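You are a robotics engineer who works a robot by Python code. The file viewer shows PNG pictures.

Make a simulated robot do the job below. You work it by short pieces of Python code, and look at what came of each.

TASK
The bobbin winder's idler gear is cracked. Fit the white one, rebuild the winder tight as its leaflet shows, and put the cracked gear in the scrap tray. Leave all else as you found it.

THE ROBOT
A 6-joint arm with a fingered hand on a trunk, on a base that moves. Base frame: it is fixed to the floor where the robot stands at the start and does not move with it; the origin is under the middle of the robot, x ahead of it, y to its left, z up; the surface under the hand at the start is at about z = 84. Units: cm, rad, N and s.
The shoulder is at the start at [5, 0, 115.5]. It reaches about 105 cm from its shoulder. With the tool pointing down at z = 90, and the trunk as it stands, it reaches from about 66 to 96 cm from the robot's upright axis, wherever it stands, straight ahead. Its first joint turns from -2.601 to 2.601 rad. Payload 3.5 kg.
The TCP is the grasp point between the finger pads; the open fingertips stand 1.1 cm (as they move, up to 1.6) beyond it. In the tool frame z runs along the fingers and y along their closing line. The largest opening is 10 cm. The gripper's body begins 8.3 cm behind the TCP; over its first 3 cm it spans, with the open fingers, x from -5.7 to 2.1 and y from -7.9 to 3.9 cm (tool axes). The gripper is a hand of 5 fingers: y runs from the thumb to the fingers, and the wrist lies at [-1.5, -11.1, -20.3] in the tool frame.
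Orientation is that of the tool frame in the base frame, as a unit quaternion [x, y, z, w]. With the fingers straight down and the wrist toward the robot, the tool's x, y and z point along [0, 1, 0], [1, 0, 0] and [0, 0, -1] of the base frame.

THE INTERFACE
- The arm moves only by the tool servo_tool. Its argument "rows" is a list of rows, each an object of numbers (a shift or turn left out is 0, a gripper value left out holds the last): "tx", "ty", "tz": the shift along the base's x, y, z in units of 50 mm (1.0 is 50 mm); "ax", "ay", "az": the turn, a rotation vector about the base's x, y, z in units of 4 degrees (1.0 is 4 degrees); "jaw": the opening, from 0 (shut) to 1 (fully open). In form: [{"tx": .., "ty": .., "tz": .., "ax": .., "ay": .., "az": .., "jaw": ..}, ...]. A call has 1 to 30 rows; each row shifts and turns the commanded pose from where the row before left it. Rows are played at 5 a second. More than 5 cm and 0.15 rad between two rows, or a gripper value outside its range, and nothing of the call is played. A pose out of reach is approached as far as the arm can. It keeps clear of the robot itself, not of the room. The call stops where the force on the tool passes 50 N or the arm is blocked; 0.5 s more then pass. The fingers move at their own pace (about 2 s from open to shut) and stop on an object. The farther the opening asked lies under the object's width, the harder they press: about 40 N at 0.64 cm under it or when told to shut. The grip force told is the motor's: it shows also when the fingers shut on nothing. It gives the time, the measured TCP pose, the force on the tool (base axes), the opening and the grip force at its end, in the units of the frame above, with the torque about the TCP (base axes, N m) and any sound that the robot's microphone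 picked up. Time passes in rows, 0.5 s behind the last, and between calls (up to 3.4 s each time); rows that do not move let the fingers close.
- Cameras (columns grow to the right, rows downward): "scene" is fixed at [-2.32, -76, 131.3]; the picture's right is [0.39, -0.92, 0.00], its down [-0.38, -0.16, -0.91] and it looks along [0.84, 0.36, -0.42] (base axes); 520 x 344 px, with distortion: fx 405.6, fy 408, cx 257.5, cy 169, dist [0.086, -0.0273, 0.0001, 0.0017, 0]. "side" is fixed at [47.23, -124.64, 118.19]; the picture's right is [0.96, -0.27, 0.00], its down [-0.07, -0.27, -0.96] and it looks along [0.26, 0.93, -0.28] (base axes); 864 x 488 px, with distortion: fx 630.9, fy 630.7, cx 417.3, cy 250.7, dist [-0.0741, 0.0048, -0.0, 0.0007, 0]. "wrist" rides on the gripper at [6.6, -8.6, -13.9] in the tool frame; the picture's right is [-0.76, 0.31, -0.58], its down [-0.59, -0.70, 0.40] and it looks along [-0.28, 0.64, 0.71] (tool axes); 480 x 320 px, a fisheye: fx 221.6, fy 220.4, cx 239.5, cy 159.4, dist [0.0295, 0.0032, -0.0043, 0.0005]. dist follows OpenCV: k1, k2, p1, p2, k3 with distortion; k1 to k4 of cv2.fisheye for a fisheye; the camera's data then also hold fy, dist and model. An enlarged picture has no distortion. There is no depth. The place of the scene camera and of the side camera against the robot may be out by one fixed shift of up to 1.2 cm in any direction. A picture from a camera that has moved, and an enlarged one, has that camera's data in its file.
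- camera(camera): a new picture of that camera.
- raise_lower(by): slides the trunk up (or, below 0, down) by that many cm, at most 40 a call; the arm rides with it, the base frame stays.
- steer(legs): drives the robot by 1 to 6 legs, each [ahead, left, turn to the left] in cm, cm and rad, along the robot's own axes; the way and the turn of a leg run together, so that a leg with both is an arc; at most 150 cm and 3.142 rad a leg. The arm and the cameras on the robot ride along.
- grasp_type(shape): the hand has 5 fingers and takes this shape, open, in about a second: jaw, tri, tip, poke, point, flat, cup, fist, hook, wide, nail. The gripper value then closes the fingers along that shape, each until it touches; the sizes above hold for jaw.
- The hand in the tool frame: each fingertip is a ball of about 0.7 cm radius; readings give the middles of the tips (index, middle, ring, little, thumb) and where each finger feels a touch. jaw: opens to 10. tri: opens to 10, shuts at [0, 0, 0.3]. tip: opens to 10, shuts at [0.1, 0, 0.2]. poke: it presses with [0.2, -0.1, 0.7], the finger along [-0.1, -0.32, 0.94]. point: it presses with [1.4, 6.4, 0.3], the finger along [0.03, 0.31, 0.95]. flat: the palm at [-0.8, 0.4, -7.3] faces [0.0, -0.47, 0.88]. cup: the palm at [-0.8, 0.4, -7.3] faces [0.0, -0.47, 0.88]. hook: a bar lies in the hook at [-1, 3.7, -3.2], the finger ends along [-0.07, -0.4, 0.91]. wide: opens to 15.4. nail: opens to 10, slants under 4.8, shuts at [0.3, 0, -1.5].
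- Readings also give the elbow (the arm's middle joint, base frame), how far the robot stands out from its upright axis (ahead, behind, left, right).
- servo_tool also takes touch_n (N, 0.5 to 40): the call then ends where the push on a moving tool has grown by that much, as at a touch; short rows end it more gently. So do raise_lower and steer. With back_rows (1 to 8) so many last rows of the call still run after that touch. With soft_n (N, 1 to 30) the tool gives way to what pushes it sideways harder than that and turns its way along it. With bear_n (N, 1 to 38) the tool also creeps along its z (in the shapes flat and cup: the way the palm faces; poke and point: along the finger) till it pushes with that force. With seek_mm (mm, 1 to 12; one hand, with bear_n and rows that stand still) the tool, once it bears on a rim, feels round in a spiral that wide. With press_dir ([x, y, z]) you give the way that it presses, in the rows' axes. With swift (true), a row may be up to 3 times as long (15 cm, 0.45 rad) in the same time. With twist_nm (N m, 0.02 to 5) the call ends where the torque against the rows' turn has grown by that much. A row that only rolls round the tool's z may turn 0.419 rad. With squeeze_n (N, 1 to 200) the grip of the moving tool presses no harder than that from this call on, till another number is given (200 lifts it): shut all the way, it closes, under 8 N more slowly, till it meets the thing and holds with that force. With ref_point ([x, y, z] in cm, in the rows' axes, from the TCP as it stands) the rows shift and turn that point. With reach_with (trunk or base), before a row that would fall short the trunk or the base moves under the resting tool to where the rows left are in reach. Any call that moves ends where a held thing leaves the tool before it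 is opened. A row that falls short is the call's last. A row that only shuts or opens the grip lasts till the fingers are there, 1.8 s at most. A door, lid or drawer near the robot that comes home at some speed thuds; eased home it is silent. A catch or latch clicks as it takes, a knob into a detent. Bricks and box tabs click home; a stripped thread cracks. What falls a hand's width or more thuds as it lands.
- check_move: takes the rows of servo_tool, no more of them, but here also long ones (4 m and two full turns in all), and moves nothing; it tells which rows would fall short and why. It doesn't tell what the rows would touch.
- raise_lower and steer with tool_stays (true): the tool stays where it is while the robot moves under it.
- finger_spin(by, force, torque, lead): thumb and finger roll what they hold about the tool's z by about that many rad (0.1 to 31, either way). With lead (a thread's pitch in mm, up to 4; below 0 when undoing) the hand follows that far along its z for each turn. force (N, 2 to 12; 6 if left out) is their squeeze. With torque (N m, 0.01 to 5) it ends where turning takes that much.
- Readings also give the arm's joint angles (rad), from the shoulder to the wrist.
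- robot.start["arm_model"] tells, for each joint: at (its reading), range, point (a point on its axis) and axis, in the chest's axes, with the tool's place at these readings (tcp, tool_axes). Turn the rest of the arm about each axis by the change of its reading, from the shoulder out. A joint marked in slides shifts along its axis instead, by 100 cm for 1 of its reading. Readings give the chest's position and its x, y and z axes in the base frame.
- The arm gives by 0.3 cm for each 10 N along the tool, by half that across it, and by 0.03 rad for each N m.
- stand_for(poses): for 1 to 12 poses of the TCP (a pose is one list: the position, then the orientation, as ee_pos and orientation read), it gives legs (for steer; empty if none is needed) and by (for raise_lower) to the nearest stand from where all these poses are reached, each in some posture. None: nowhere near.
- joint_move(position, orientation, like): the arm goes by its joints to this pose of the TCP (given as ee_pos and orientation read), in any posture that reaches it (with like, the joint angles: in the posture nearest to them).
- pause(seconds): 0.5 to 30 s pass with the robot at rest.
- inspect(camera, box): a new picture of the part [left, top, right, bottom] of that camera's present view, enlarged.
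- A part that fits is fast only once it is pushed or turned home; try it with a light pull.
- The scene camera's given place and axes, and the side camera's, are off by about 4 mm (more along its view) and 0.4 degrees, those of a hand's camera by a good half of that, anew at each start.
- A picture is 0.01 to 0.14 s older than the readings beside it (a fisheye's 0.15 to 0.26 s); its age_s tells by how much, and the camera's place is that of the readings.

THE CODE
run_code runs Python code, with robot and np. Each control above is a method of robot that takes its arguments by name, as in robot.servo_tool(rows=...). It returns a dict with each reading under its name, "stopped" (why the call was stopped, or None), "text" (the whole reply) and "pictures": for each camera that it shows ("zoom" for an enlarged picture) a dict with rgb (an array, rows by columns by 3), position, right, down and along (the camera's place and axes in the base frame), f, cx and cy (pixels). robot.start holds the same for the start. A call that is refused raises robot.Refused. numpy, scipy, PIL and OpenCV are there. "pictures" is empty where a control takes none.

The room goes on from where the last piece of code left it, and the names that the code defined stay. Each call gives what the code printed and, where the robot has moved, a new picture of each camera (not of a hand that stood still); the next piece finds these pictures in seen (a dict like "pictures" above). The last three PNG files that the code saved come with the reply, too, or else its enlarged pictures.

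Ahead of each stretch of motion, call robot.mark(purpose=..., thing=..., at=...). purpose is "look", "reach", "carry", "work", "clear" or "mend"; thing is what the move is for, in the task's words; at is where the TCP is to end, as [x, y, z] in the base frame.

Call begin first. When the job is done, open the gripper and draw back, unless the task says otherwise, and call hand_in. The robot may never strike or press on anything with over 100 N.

Request:
begin()

```text
The code runs in /workdir/runs/start0.
time: 0.0
ee_pos: [73.61, 10.11, 115.62]
orientation: [0.707, 0.707, 0.0, 0.001]
force: [-0.1, -0.5, 0.2]
wrist_torque: [0.0, 0.02, -0.01]
finger_gap: 10.0
grip_force: 0.0
shape: jaw
fingertips: [[0.61, 5.54, 0.04], [-1.08, 5.69, 0.43], [-2.81, 5.72, 0.01], [-4.3, 5.26, -2.11], [-0.01, -5.8, 0.23]]
joint angles: [-0.147, 1.909, 0.0, 0.136, -0.093, -1.269, 0.145]
elbow: [53.34, 7.16, 132.74]
trunk travel left (down, up): [-65.0, 6.0]
robot x, y, heading: [0.12, -0.14, 0.006]
stands out: [80.6, 31.0, 31.0, 31.0]
chest position: [-0.06, 0.15, 115.47]
chest axes: [[1.0, 0.0, 0.0006], [0.0, 1.0, -0.0008], [-0.0006, 0.0008, 1.0]]
at 0 s; pictures: scene, wrist, side
```

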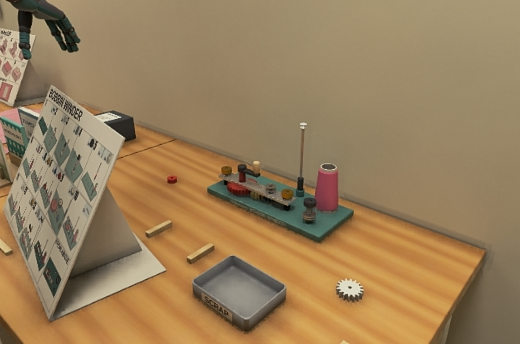

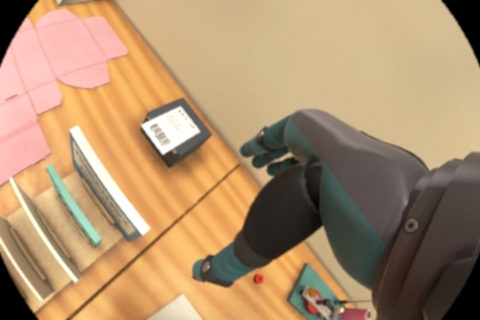

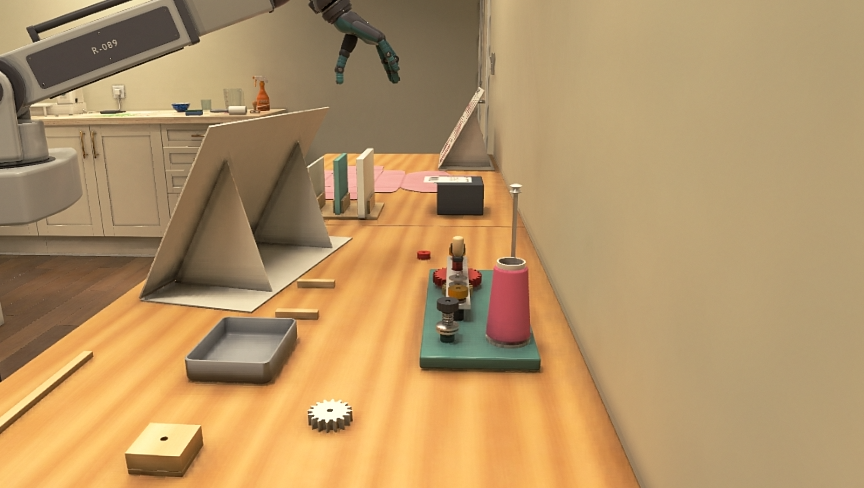

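```python
import os, json
from PIL import Image
print(robot.start.keys())
print(robot.start['arm_model'])
for k,v in robot.start['pictures'].items():
    print(k,{a:(b if a!='rgb' else b.shape) for a,b in v.items()})
def insp(cam,box,name=None):
    r=robot.inspect(camera=cam,box=box)
    p=r['pictures']['zoom']
    if name: Image.fromarray(np.asarray(p['rgb']).astype(np.uint8)).save(name)
    return p
p1=insp('scene',[0,80,130,210],'a.png')
p2=insp('scene',[0,190,130,320],'b.png')
p3=insp('scene',[200,140,320,240],'c.png')
print({a:(b if a!='rgb' else b.shape) for a,b in p3.items()})
```

```text
dict_keys(['stopped', 'text', 'time', 'ee_pos', 'orientation', 'force', 'wrist_torque', 'finger_gap', 'grip_force', 'shape', 'fingertips', 'joint angles', 'elbow', 'trunk travel left (down, up)', 'robot x, y, heading', 'stands out', 'chest position', 'chest axes', 'pictures', 'arm_model'])
{'at': [-0.14626, 1.90869, 0.0, 0.13579, -0.09198, -1.2692, 0.14434], 'range': [[-2.56563, 2.56563], [0.66323, 2.40855], [0.0, 0.0], [0.0, 0.33161], [-2.86234, 2.86234], [-2.00713, 2.00713], [-3.00197, 3.00197]], 'point': [[5.06, -0.09, -12.97], [5.06, -0.1, 0.03], [38.67, 4.84, 11.95], [53.22, 6.98, 17.1], [53.22, 6.98, 17.1], [62.56, 8.35, 20.41], [66.47, 8.35, 15.22]], 'axis': [[-0.0006, 0.0008, -1.0], [0.1457, -0.9893, -0.0009], [0.0, 0.0, 0.0], [0.9336, 0.1372, 0.3311], [0.9336, 0.1372, 0.3311], [0.115, -0.9897, 0.0857], [0.6014, 0.0007, -0.7989]], 'slides': [False, False, False, True, False, False, False], 'tcp': [73.67, 9.87, 0.12], 'tool_axes': [[-0.0001, 1.0, 0.0008], [1.0, 0.0001, -0.0005], [-0.0005, 0.0008, -1.0]]}
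scene {'position': array([ -2.32, -76.  , 131.3 ]), 'right': array([ 0.3918, -0.9201,  0.    ]), 'down': array([-0.3844, -0.1637, -0.9085]), 'along': array([ 0.8359,  0.356 , -0.4178]), 'f': 405.6, 'cx': 257.5, 'cy': 169.0, 'fy': 408.0, 'dist': array([ 0.086 , -0.0273,  0.0001,  0.0017,  0.    ]), 'model': 'radial', 'age_s': 0.115, 'rgb': (344, 520, 3)}
wrist {'position': array([ 64.98,  16.69, 129.53]), 'right': array([ 0.3063, -0.7568,  0.5774]), 'down': array([-0.7033, -0.5886, -0.3985]), 'along': array([ 0.6415, -0.2841, -0.7126]), 'f': 221.6, 'cx': 239.5, 'cy': 159.4, 'fy': 220.4, 'dist': array([ 0.0295,  0.0032, -0.0043,  0.0005]), 'model': 'fisheye', 'age_s': 0.189, 'rgb': (320, 480, 3)}
side {'position': array([  47.23, -124.64,  118.19]), 'right': array([ 0.9638, -0.2667,  0.    ]), 'down': array([-0.0748, -0.2702, -0.9599]), 'along': array([ 0.256 ,  0.9251, -0.2804]), 'f': 630.9, 'cx': 417.3, 'cy': 250.7, 'fy': 630.7, 'dist': array([-0.0741,  0.0048, -0.    ,  0.0007,  0.    ]), 'model': 'radial', 'age_s': 0.091, 'rgb': (488, 864, 3)}
{'position': array([ -2.32, -76.  , 131.3 ]), 'right': array([ 0.3918, -0.9201,  0.    ]), 'down': array([-0.3844, -0.1637, -0.9085]), 'along': array([ 0.8359,  0.356 , -0.4178]), 'f': 1417.1, 'cx': 251.4, 'cy': 100.5, 'age_s': 0.115, 'rgb': (347, 520, 3)}
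at 0 s; pictures: a.png, b.png, c.png
```

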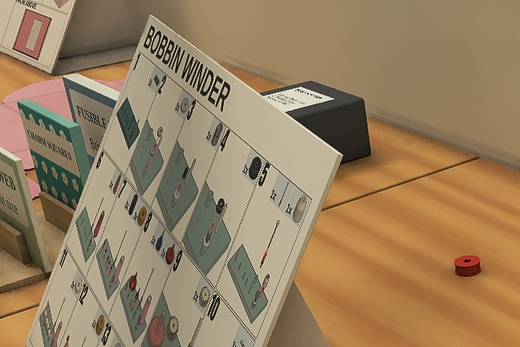

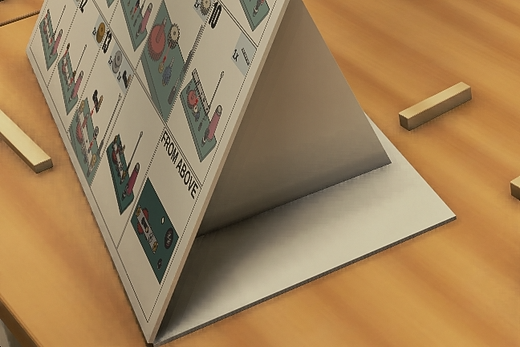

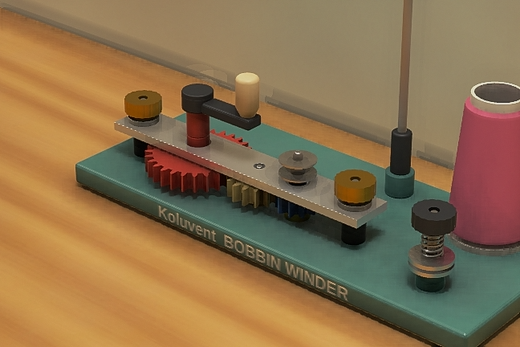

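```python
import cv2
from scipy.spatial.transform import Rotation as Rot
np.set_printoptions(precision=3,suppress=True,linewidth=160)
def ray(p,u,v):
    x=(u-p['cx'])/p['f']; y=(v-p['cy'])/p.get('fy',p['f'])
    if 'dist' in p and p.get('dist') is not None:
        K=np.eye(3)
        pt=np.array([[[x,y]]],float)
        if p['model']=='fisheye':
            q=cv2.fisheye.undistortPoints(pt,K,np.array(p['dist'],float))
        else:
            q=cv2.undistortPoints(pt,K,np.array(p['dist'],float))
        x,y=q[0,0]
    d=np.array(p['along'])+x*np.array(p['right'])+y*np.array(p['down'])
    return np.array(p['position'],float),d/np.linalg.norm(d)
def onz(p,u,v,z):
    o,d=ray(p,u,v); return o+d*(z-o[2])/d[2]
def proj(p,P):
    P=np.asarray(P,float); D=P-np.array(p['position'])
    X=D@np.array(p['right']);Y=D@np.array(p['down']);Z=D@np.array(p['along'])
    if p.get('model')=='fisheye':
        r=np.hypot(X,Y); th=np.arctan2(r,Z); k=p['dist']
        td=th*(1+k[0]*th**2+k[1]*th**4+k[2]*th**6+k[3]*th**8)
        x=td*X/np.maximum(r,1e-9); y=td*Y/np.maximum(r,1e-9)
    else:
        x=X/Z;y=Y/Z
        if p.get('dist') is not None:
            k1,k2,p1_,p2_,k3=p['dist']; r2=x*x+y*y; s=1+k1*r2+k2*r2**2+k3*r2**3
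            x,y=x*s+2*p1_*x*y+p2_*(r2+2*x*x), y*s+p1_*(r2+2*y*y)+2*p2_*x*y
    return np.stack([p['cx']+p['f']*x,p['cy']+p.get('fy',p['f'])*y],-1)
def tri(obs):
    A=np.zeros((3,3));b=np.zeros(3)
    rs=[ray(*o) for o in obs]
    for o,d in rs:
        M=np.eye(3)-np.outer(d,d);A+=M;b+=M@o
    P=np.linalg.solve(A,b)
    return P,[round(float(np.linalg.norm(np.cross(P-o,d))),2) for o,d in rs]
S0=robot.start['pictures']['scene'];D0=robot.start['pictures']['side'];W0=robot.start['pictures']['wrist']
def tiles(cam,box,w,h):
    out=[]
    xs=np.arange(box[0],box[2],int(w*0.85)); ys=np.arange(box[1],box[3],int(h*0.85))
    H,Wd={'scene':(344,520),'side':(488,864),'wrist':(320,480)}[cam]
    for y in ys:
        for x in xs:
            x=min(x,Wd-w);y=min(y,H-h)
            out.append(insp(cam,[int(x),int(y),int(x+w),int(y+h)]))
    return out
def render(ts,Pw):
    acc=np.zeros(Pw.shape[:2]+(3,));ws=np.zeros(Pw.shape[:2])
    for t in ts:
        uv=proj(t,Pw).astype(np.float32); im=np.asarray(t['rgb']).astype(np.float32)
        h,w=im.shape[:2]
        m=np.clip(np.minimum(np.minimum(uv[...,0],w-1-uv[...,0]),np.minimum(uv[...,1],h-1-uv[...,1])),0,30)
        r=cv2.remap(im,uv[...,0],uv[...,1],cv2.INTER_CUBIC)
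        acc+=r*m[...,None];ws+=m
    return np.clip(acc/np.maximum(ws,1e-6)[...,None],0,255).astype(np.uint8)
TL,e=tri([(S0,51,85),(D0,329,107)]);print(TL,e)
TR,e=tri([(S0,125,139),(D0,209,125)]);print(TR,e)
BR,e=tri([(S0,50,321),(D0,140,299)]);print(BR,e)
LT=tiles('scene',[0,80,130,325],84,56);print(len(LT),LT[0]['f'])
```

```text
[ 64.103   2.315 110.172] [0.55, 0.55]
[ 42.767 -35.364 110.41 ] [0.56, 0.56]
[ 29.841 -27.762  84.136] [0.5, 0.5]
12 2553.5
at 0 s; pictures: 014_zoom.png, 015_zoom.png, 016_zoom.png
```

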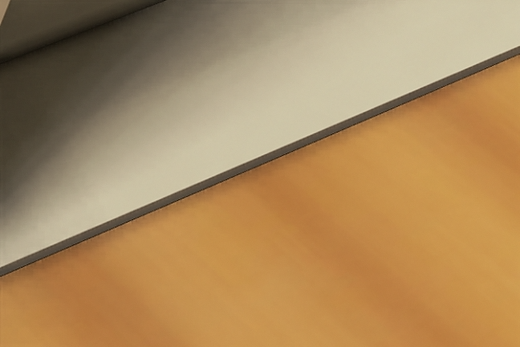

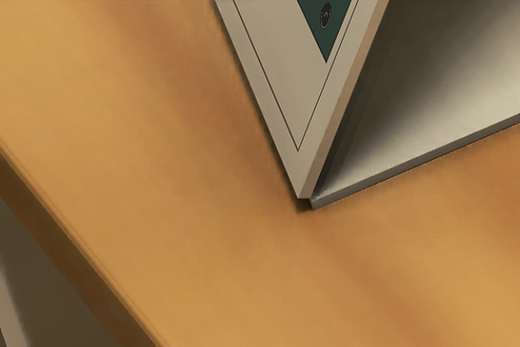

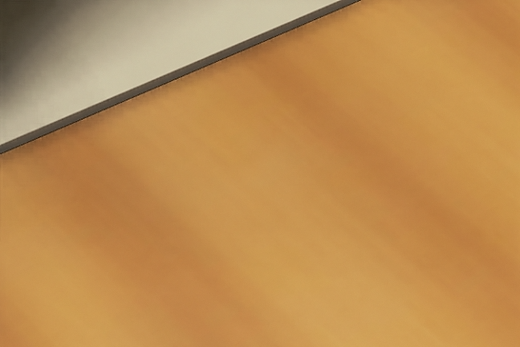

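```python
ex=TR-TL; ey=BR-TR
def leaf(u0,u1,v0,v1,s):
    W=int((u1-u0)*np.linalg.norm(ex)*s);H=int((v1-v0)*np.linalg.norm(ey)*s)
    U,V=np.meshgrid(np.linspace(u0,u1,W),np.linspace(v0,v1,H))
    return render(LT,TL+U[...,None]*ex+V[...,None]*ey)
Image.fromarray(leaf(-.03,1.03,-.03,1.03,32)).save('a.png')
Image.fromarray(leaf(0,.62,.35,1.0,50)).save('b.png')
Image.fromarray(leaf(.4,1.0,.35,1.0,50)).save('c.png')
```

```text
at 0 s; pictures: a.png, b.png, c.png
```

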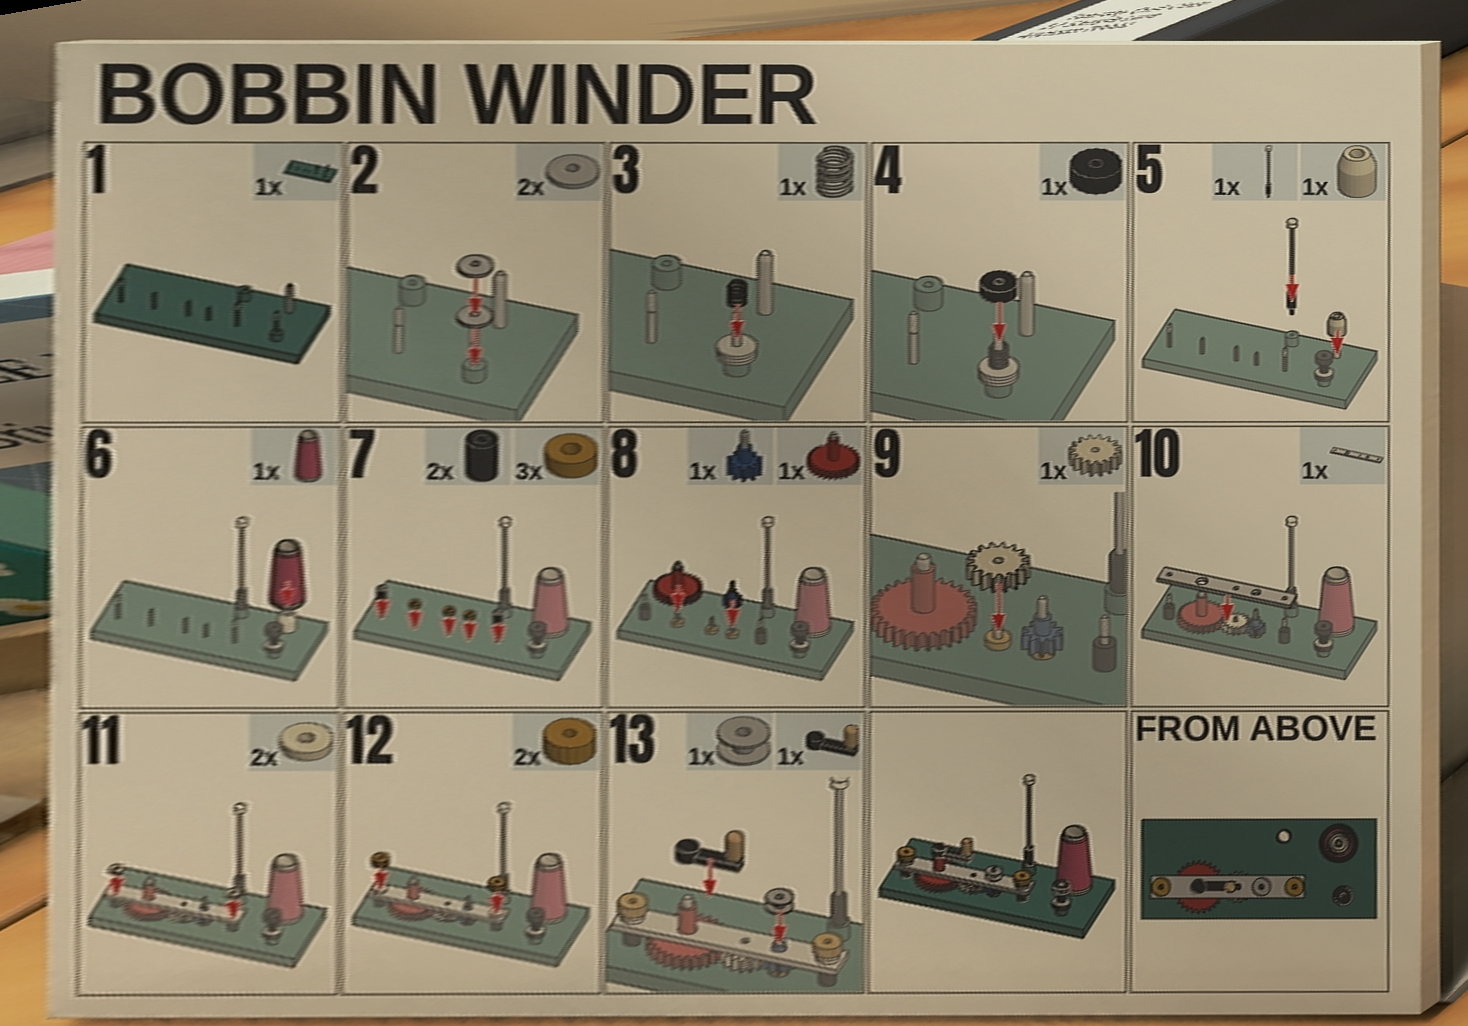

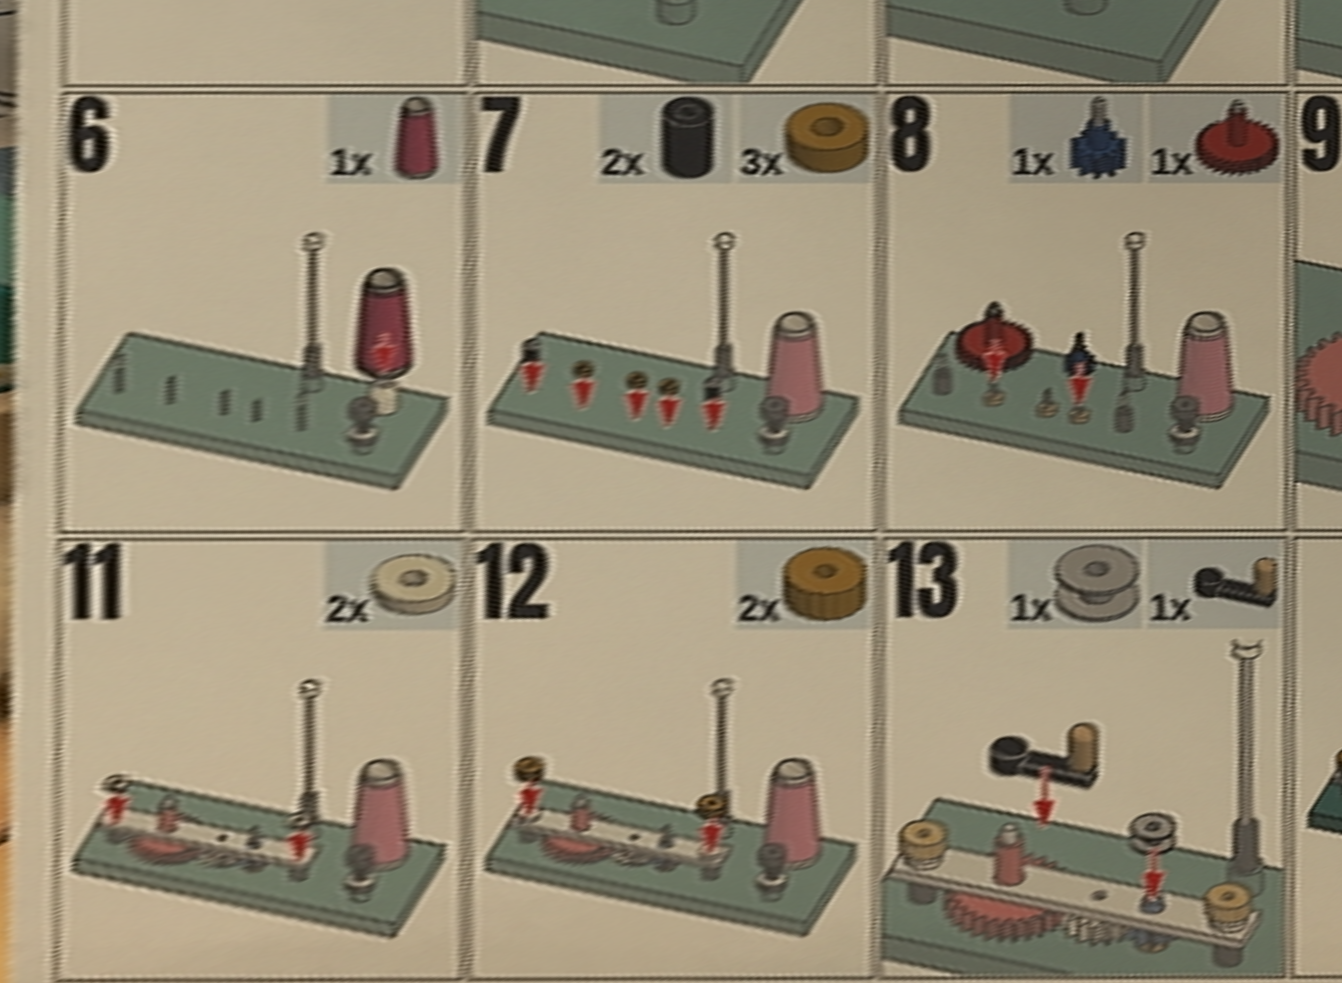

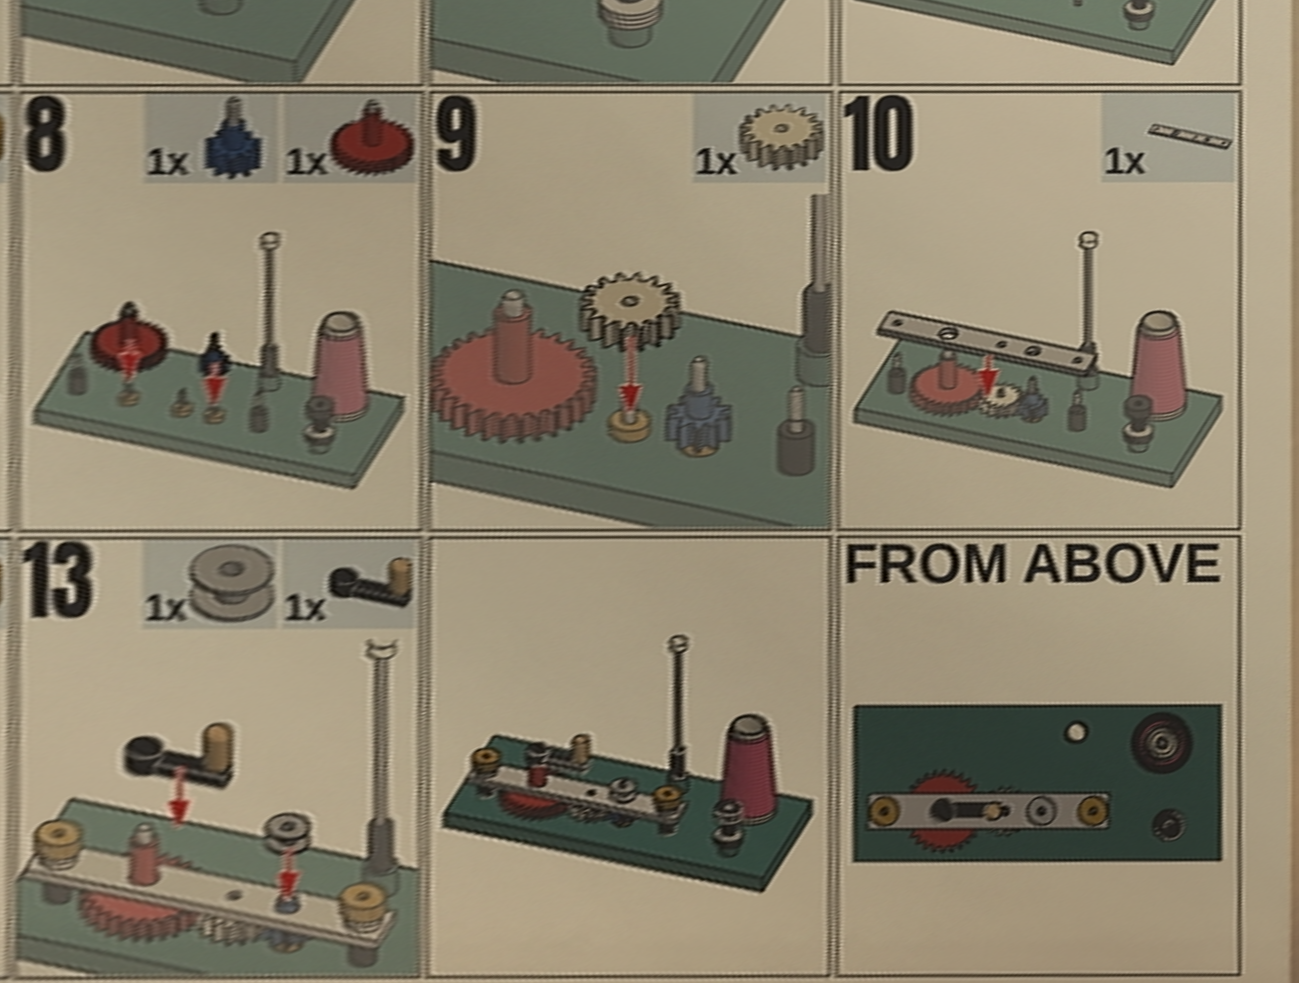

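```python
def mosaic(cam,box,name=None,scale=6):
    base={'scene':S0,'side':D0}[cam]
    w,h={'scene':(86,57),'side':(144,81)}[cam]
    ts=tiles(cam,box,w,h)
    # virtual pinhole camera with same axes
    f=base['f']*scale
    c=[]
    for (u,v) in [(box[0],box[1]),(box[2],box[3])]:
        o,d=ray(base,u,v); c.append([d@base['right']/(d@base['along']),d@base['down']/(d@base['along'])])
    c=np.array(c); W=int((c[1,0]-c[0,0])*f);H=int((c[1,1]-c[0,1])*f)
    vc=dict(position=np.array(base['position'],float),right=base['right'],down=base['down'],along=base['along'],f=f,cx=-c[0,0]*f,cy=-c[0,1]*f)
    U,V=np.meshgrid(np.arange(W),np.arange(H))
    P=vc['position']+100*(vc['along']+((U-vc['cx'])/f)[...,None]*vc['right']+((V-vc['cy'])/f)[...,None]*vc['down'])
    vc['rgb']=render(ts,P)
    if name: Image.fromarray(vc['rgb']).save(name)
    return vc
MS=mosaic('scene',[200,115,360,245],'a.png',scale=8)
MD=mosaic('side',[405,175,550,380],'b.png',scale=6)
```

```text
at 0 s; pictures: a.png, b.png
```

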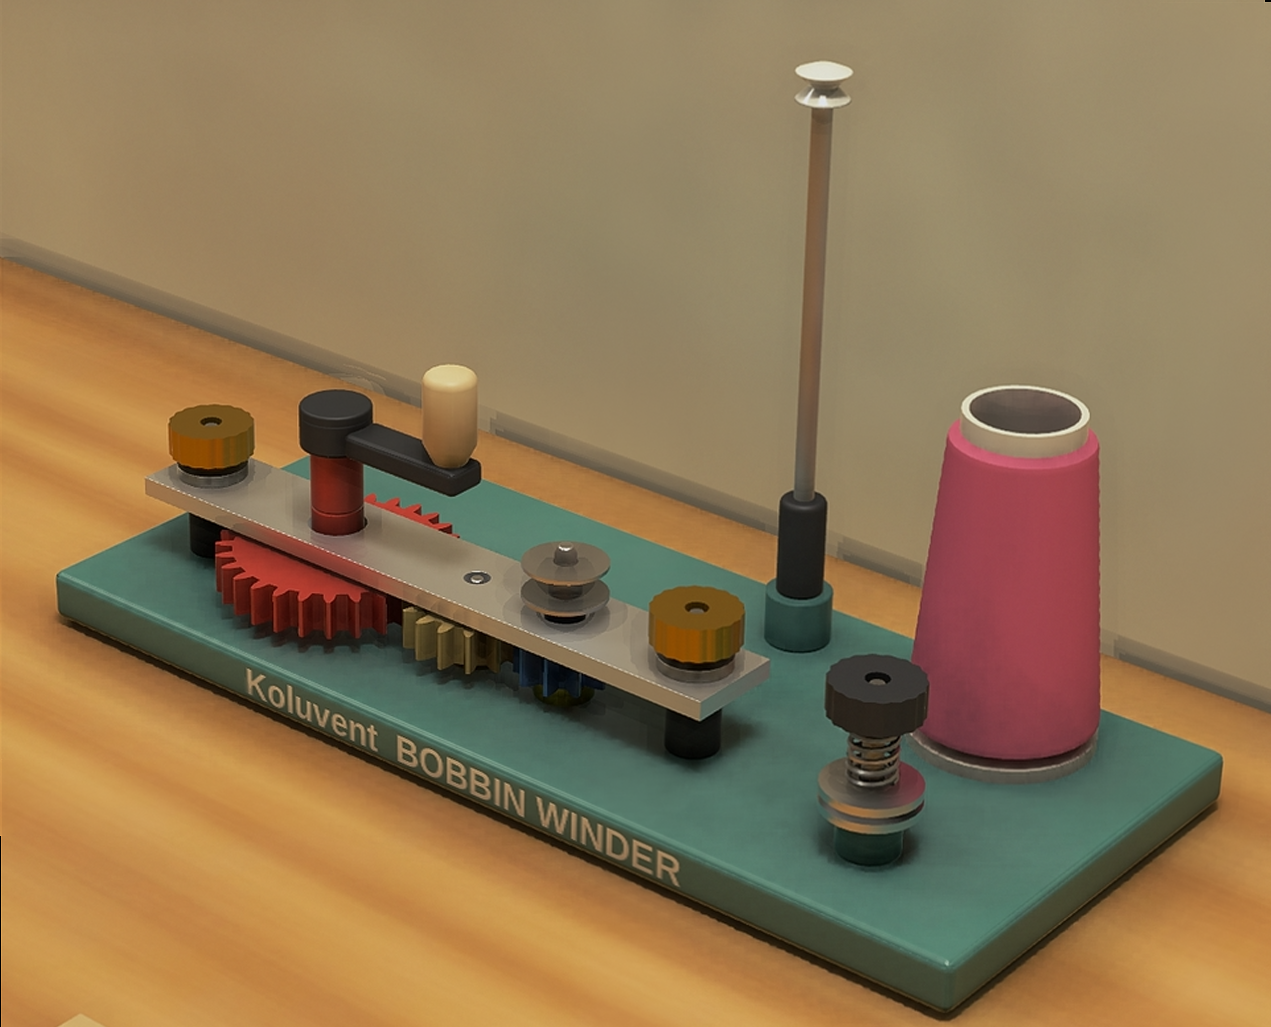

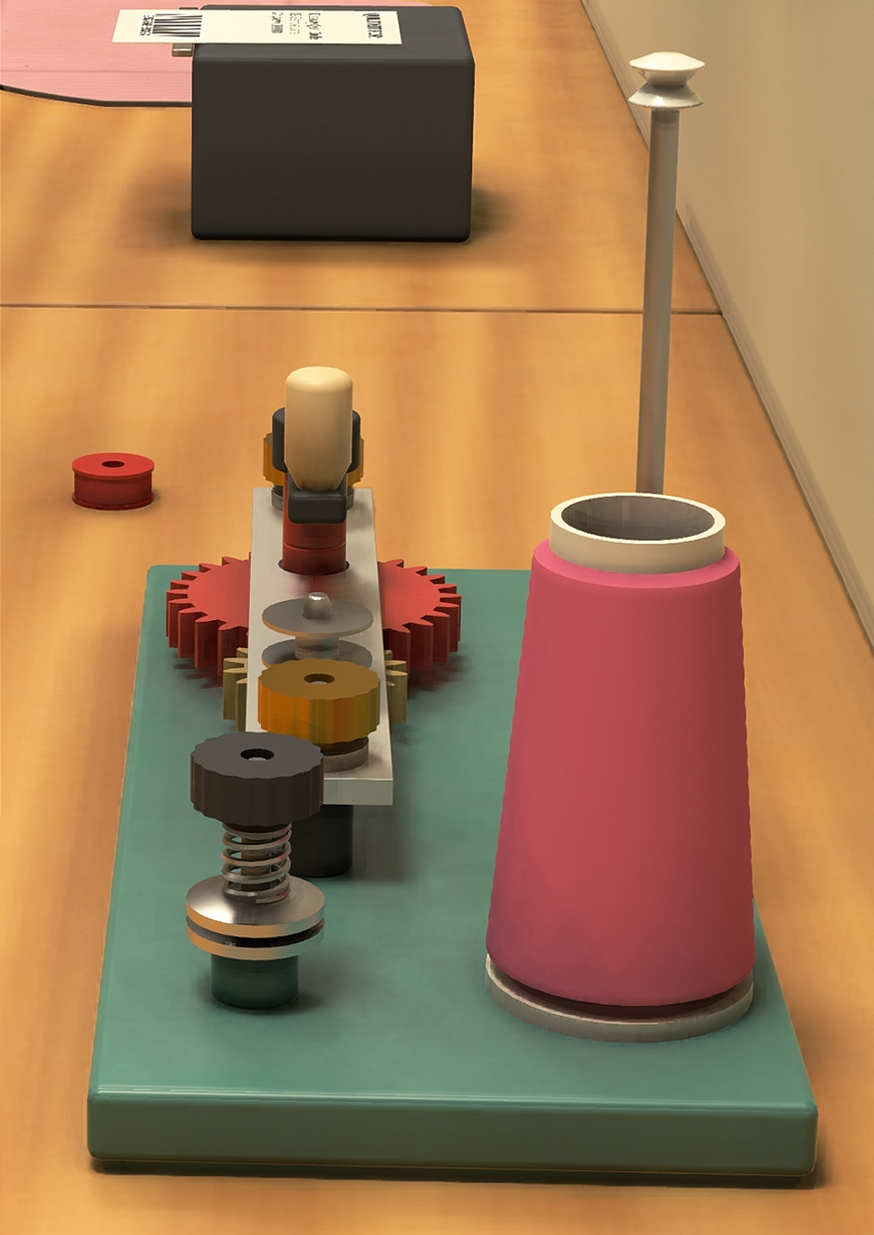

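```python
MS2=mosaic('scene',[120,160,400,340],'a.png',scale=4.5)
MD2=mosaic('side',[0,240,440,485],'b.png',scale=3)
def crop(p,box,s,name=None):
    im=Image.fromarray(np.asarray(p['rgb']).astype(np.uint8)).crop(box).resize((int((box[2]-box[0])*s),int((box[3]-box[1])*s)),Image.BICUBIC)
    q={k:v for k,v in p.items()}
    q['f']=p['f']*s; q['cx']=(p['cx']-box[0]+.5)*s-.5; q['cy']=(p['cy']-box[1]+.5)*s-.5
    if 'fy' in p: q['fy']=p['fy']*s
    q['rgb']=np.asarray(im)
    if name: im.save(name)
    return q
CS=crop(MS,(130,340,790,780),2.2,'c.png')
```

```text
at 0 s; pictures: a.png, b.png, c.png
```

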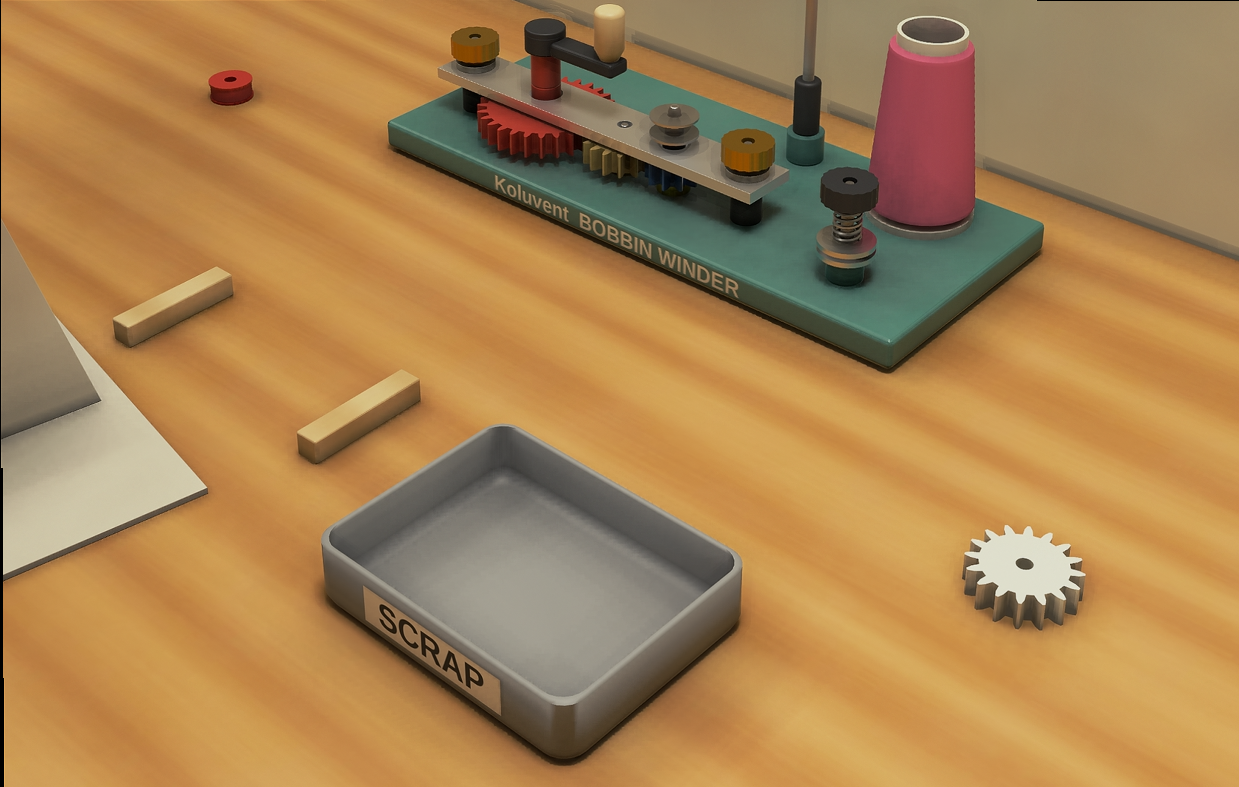

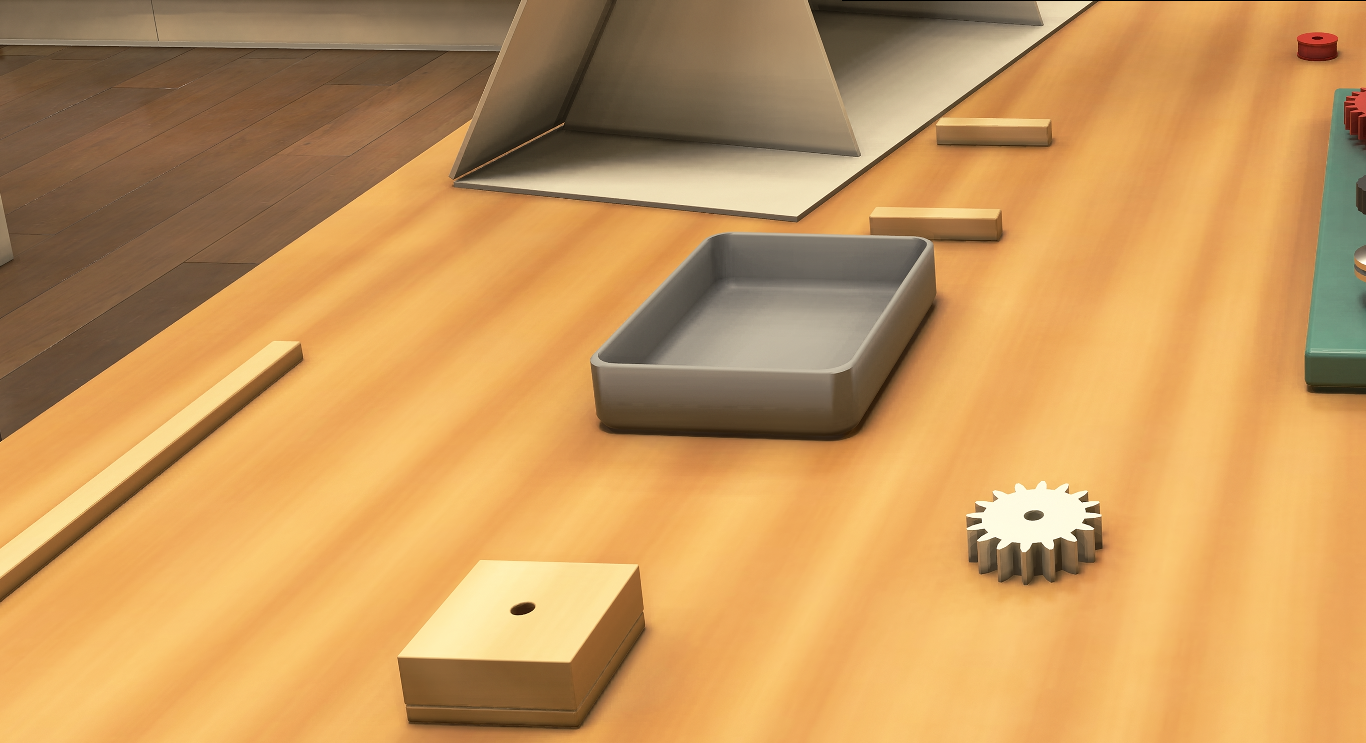

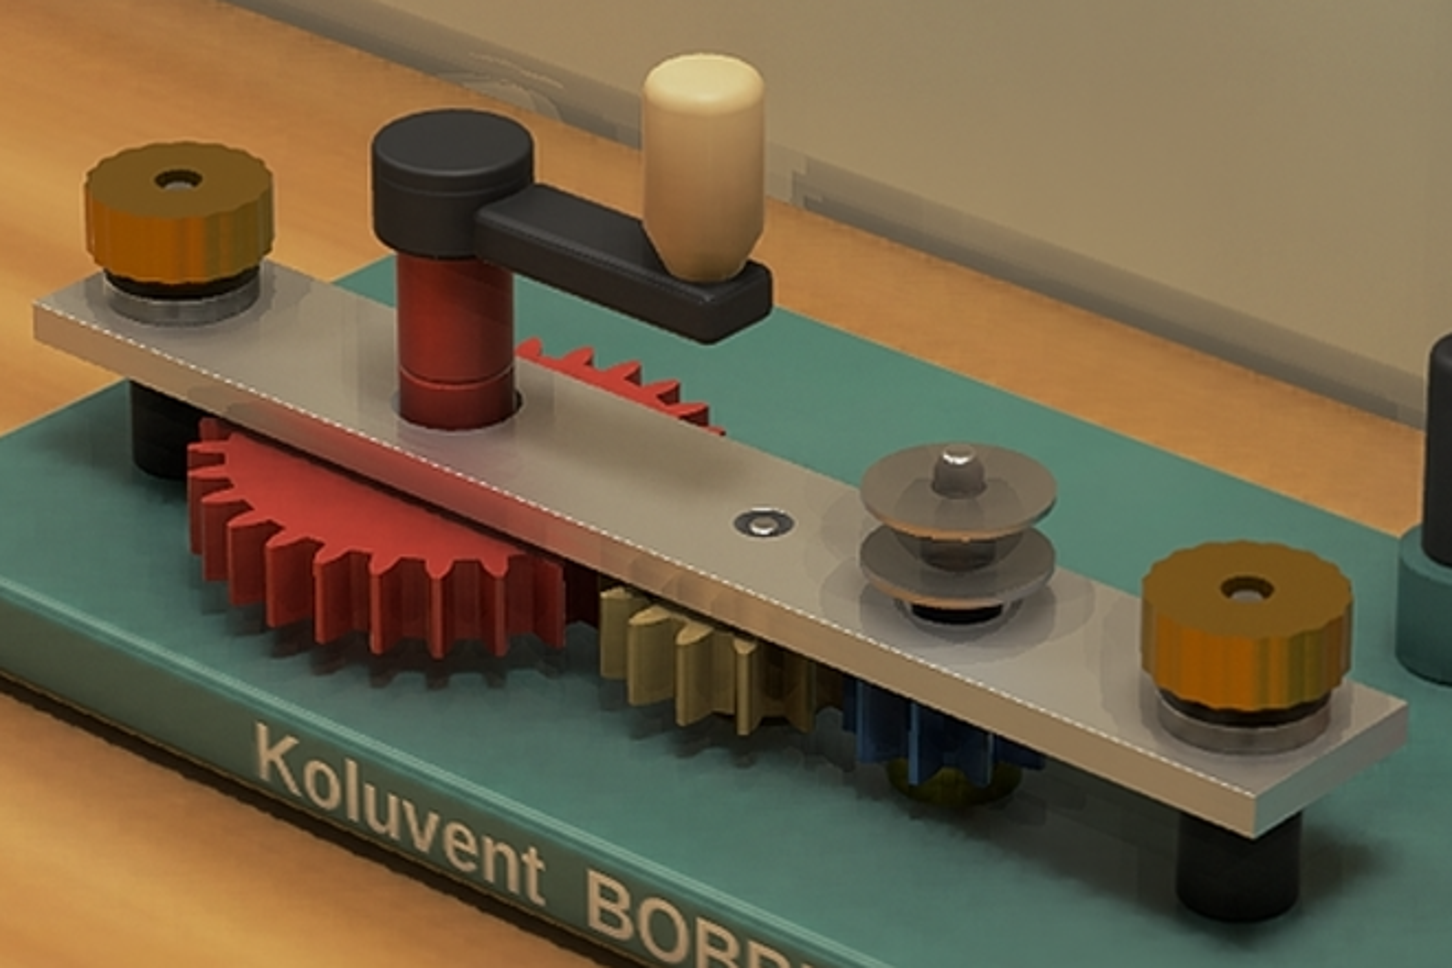

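```python
C={'mast':[(MS,824,70),(MD,667,62)],'nutR':[(MS,697,608),(MD,319,679)],'tens':[(MS,877,679),(MD,257,754)],
'spindle':[(MS,565,546),(MD,318,595)],'knob':[(MS,449,374),(MD,319,375)],'cone':[(MS,1025,409),(MD,638,517)],
'bNL':[(MS,948,964),(MD,89,1095)],'bNR':[(MS,1222,757),(MD,817,1108)],'bFL':[(MS,57,574),(MD,148,568)],
'brNR':[(MS,769,660),(MD,392,781)],'brFL':[(MS,146,477),(MD,254,488)],'white':[(MS2,1024,564),(MD2,1033,515)],'redb':[(MS2,230,79),(MD2,1317,38)],
'bar1a':[(MS2,128,328),(MD2,937,125)],'bar1b':[(MS2,233,277),(MD2,1052,126)],'bar2a':[(MS2,314,444),(MD2,870,218)],'bar2b':[(MS2,420,381),(MD2,1002,220)],
'lf':[(MS2,207,489),(MD2,797,217)]}
for k,o in C.items(): print(k,*tri(o))
print(robot.check_move(rows=[dict(tx=-1,ty=-10,tz=-4)])['text'])
```

```text
mast [ 80.261 -51.791 103.328] [0.43, 0.43]
nutR [ 72.998 -51.021  89.956] [0.41, 0.41]
tens [ 69.577 -57.093  90.794] [0.4, 0.4]
spindle [ 74.508 -46.539  90.296] [0.43, 0.43]
knob [ 75.891 -42.391  94.347] [0.44, 0.44]
cone [ 76.876 -58.812  95.69 ] [0.38, 0.38]
bNL [ 65.155 -60.504  85.572] [0.3, 0.3]
bNR [ 78.427 -64.754  85.456] [0.41, 0.41]
bFL [ 75.594 -29.223  85.415] [0.45, 0.45]
brNR [ 74.084 -52.81   88.15 ] [0.4, 0.4]
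brFL [ 77.993 -31.197  88.091] [0.46, 0.46]
white [ 53.442 -68.89   85.157] [0.31, 0.31]
redb [ 78.011 -17.2    84.743] [0.5, 0.5]
bar1a [ 53.906 -27.871  84.877] [0.49, 0.49]
bar1b [ 59.744 -29.634  84.779] [0.58, 0.58]
bar2a [ 49.733 -40.301  84.899] [0.42, 0.42]
bar2b [ 55.609 -42.068  84.785] [0.49, 0.49]
lf [ 46.429 -37.214  84.084] [0.45, 0.45]
every row is in reach
fingertips at the last pose, as now bent (base frame): [[74.1, -39.4, 95.6], [74.3, -41.1, 95.2], [74.3, -42.8, 95.6], [73.9, -44.3, 97.7], [62.8, -40.0, 95.3]]
at 0 s; pictures: scene, wrist, side
```

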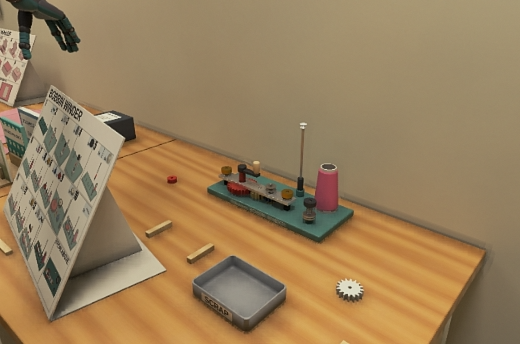

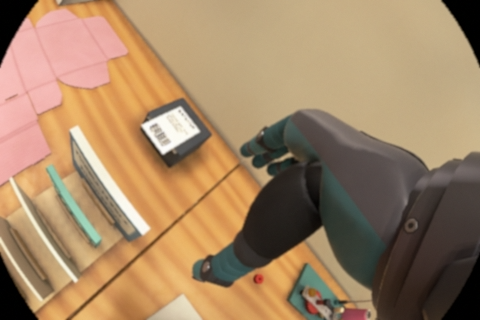

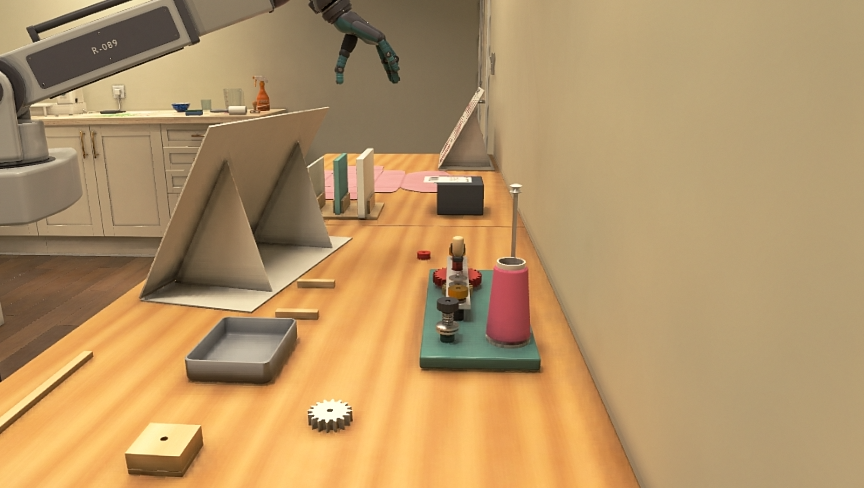

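```python
A=mosaic('side',[0,0,430,235],'a.png',scale=3)
B=mosaic('scene',[0,0,110,80],'b.png',scale=8)
for nm,p,u,v in [('front1',D0,0,380),('front2',D0,140,283),('wall1',D0,638,487),('wall2',D0,527,227),('cornerBack',S0,487,249),('rightEdge',S0,436,343),('frontS',S0,0,320),('frontS2',S0,17,343),('wallS',S0,178,141)]:
    print(nm,onz(p,u,v,84.0))
for nm,p,u,v,z in [('tray1',MS2,503,425,86.8),('tray2',MS2,741,562,86.8),('tray3',MS2,565,700,86.8),('tray4',MS2,322,540,86.8),('block',MD2,523,608,86.4),('strip',MD2,287,342,84.9),('strip2',MD2,0,560,84.9)]:
    print(nm,onz(p,u,v,z))
```

```text
front1 [ 17.406 -50.547  84.   ]
front2 [ 28.778 -18.017  84.   ]
wall1 [ 77.4   -86.243  84.   ]
wall2 [106.963  -0.227  84.   ]
cornerBack [ 75.947 -90.5    84.   ]
rightEdge [ 47.927 -82.251  84.   ]
frontS [ 26.821 -21.053  84.   ]
frontS2 [ 24.691 -27.244  84.   ]
wallS [102.168  -3.237  84.   ]
tray1 [ 51.054 -48.435  86.8  ]
tray2 [ 47.143 -59.895  86.8  ]
tray3 [ 38.604 -56.825  86.8  ]
tray4 [ 42.261 -45.4    86.8  ]
block [ 38.27  -71.715  86.4  ]
strip [ 26.597 -46.684  84.9  ]
strip2 [ 21.355 -61.857  84.9  ]
at 0 s; pictures: a.png, b.png
```

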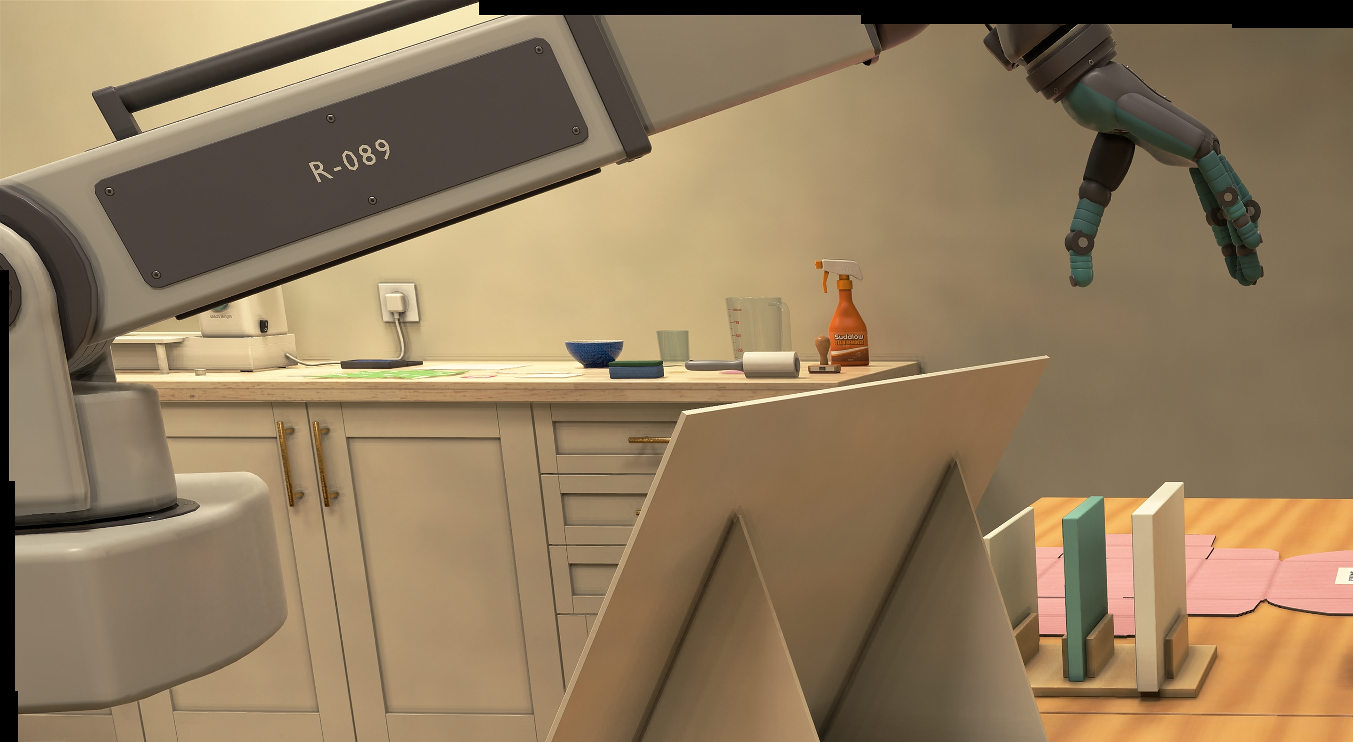

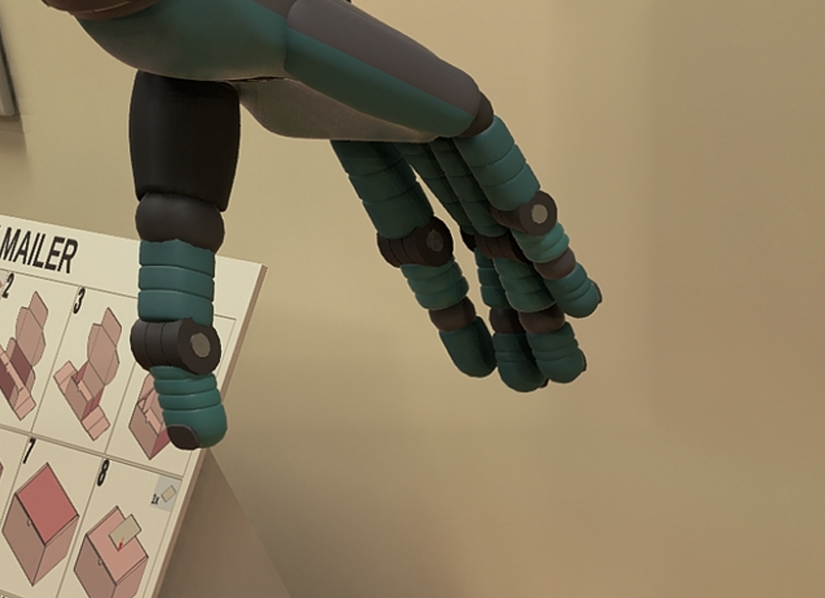

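```python
A=mosaic('scene',[0,270,90,343],'a.png',scale=8)
B=mosaic('scene',[400,230,519,343],'b.png',scale=6)
Cc=mosaic('side',[0,230,200,420],'c.png',scale=4)
```

```text
at 0 s; pictures: a.png, b.png, c.png
```

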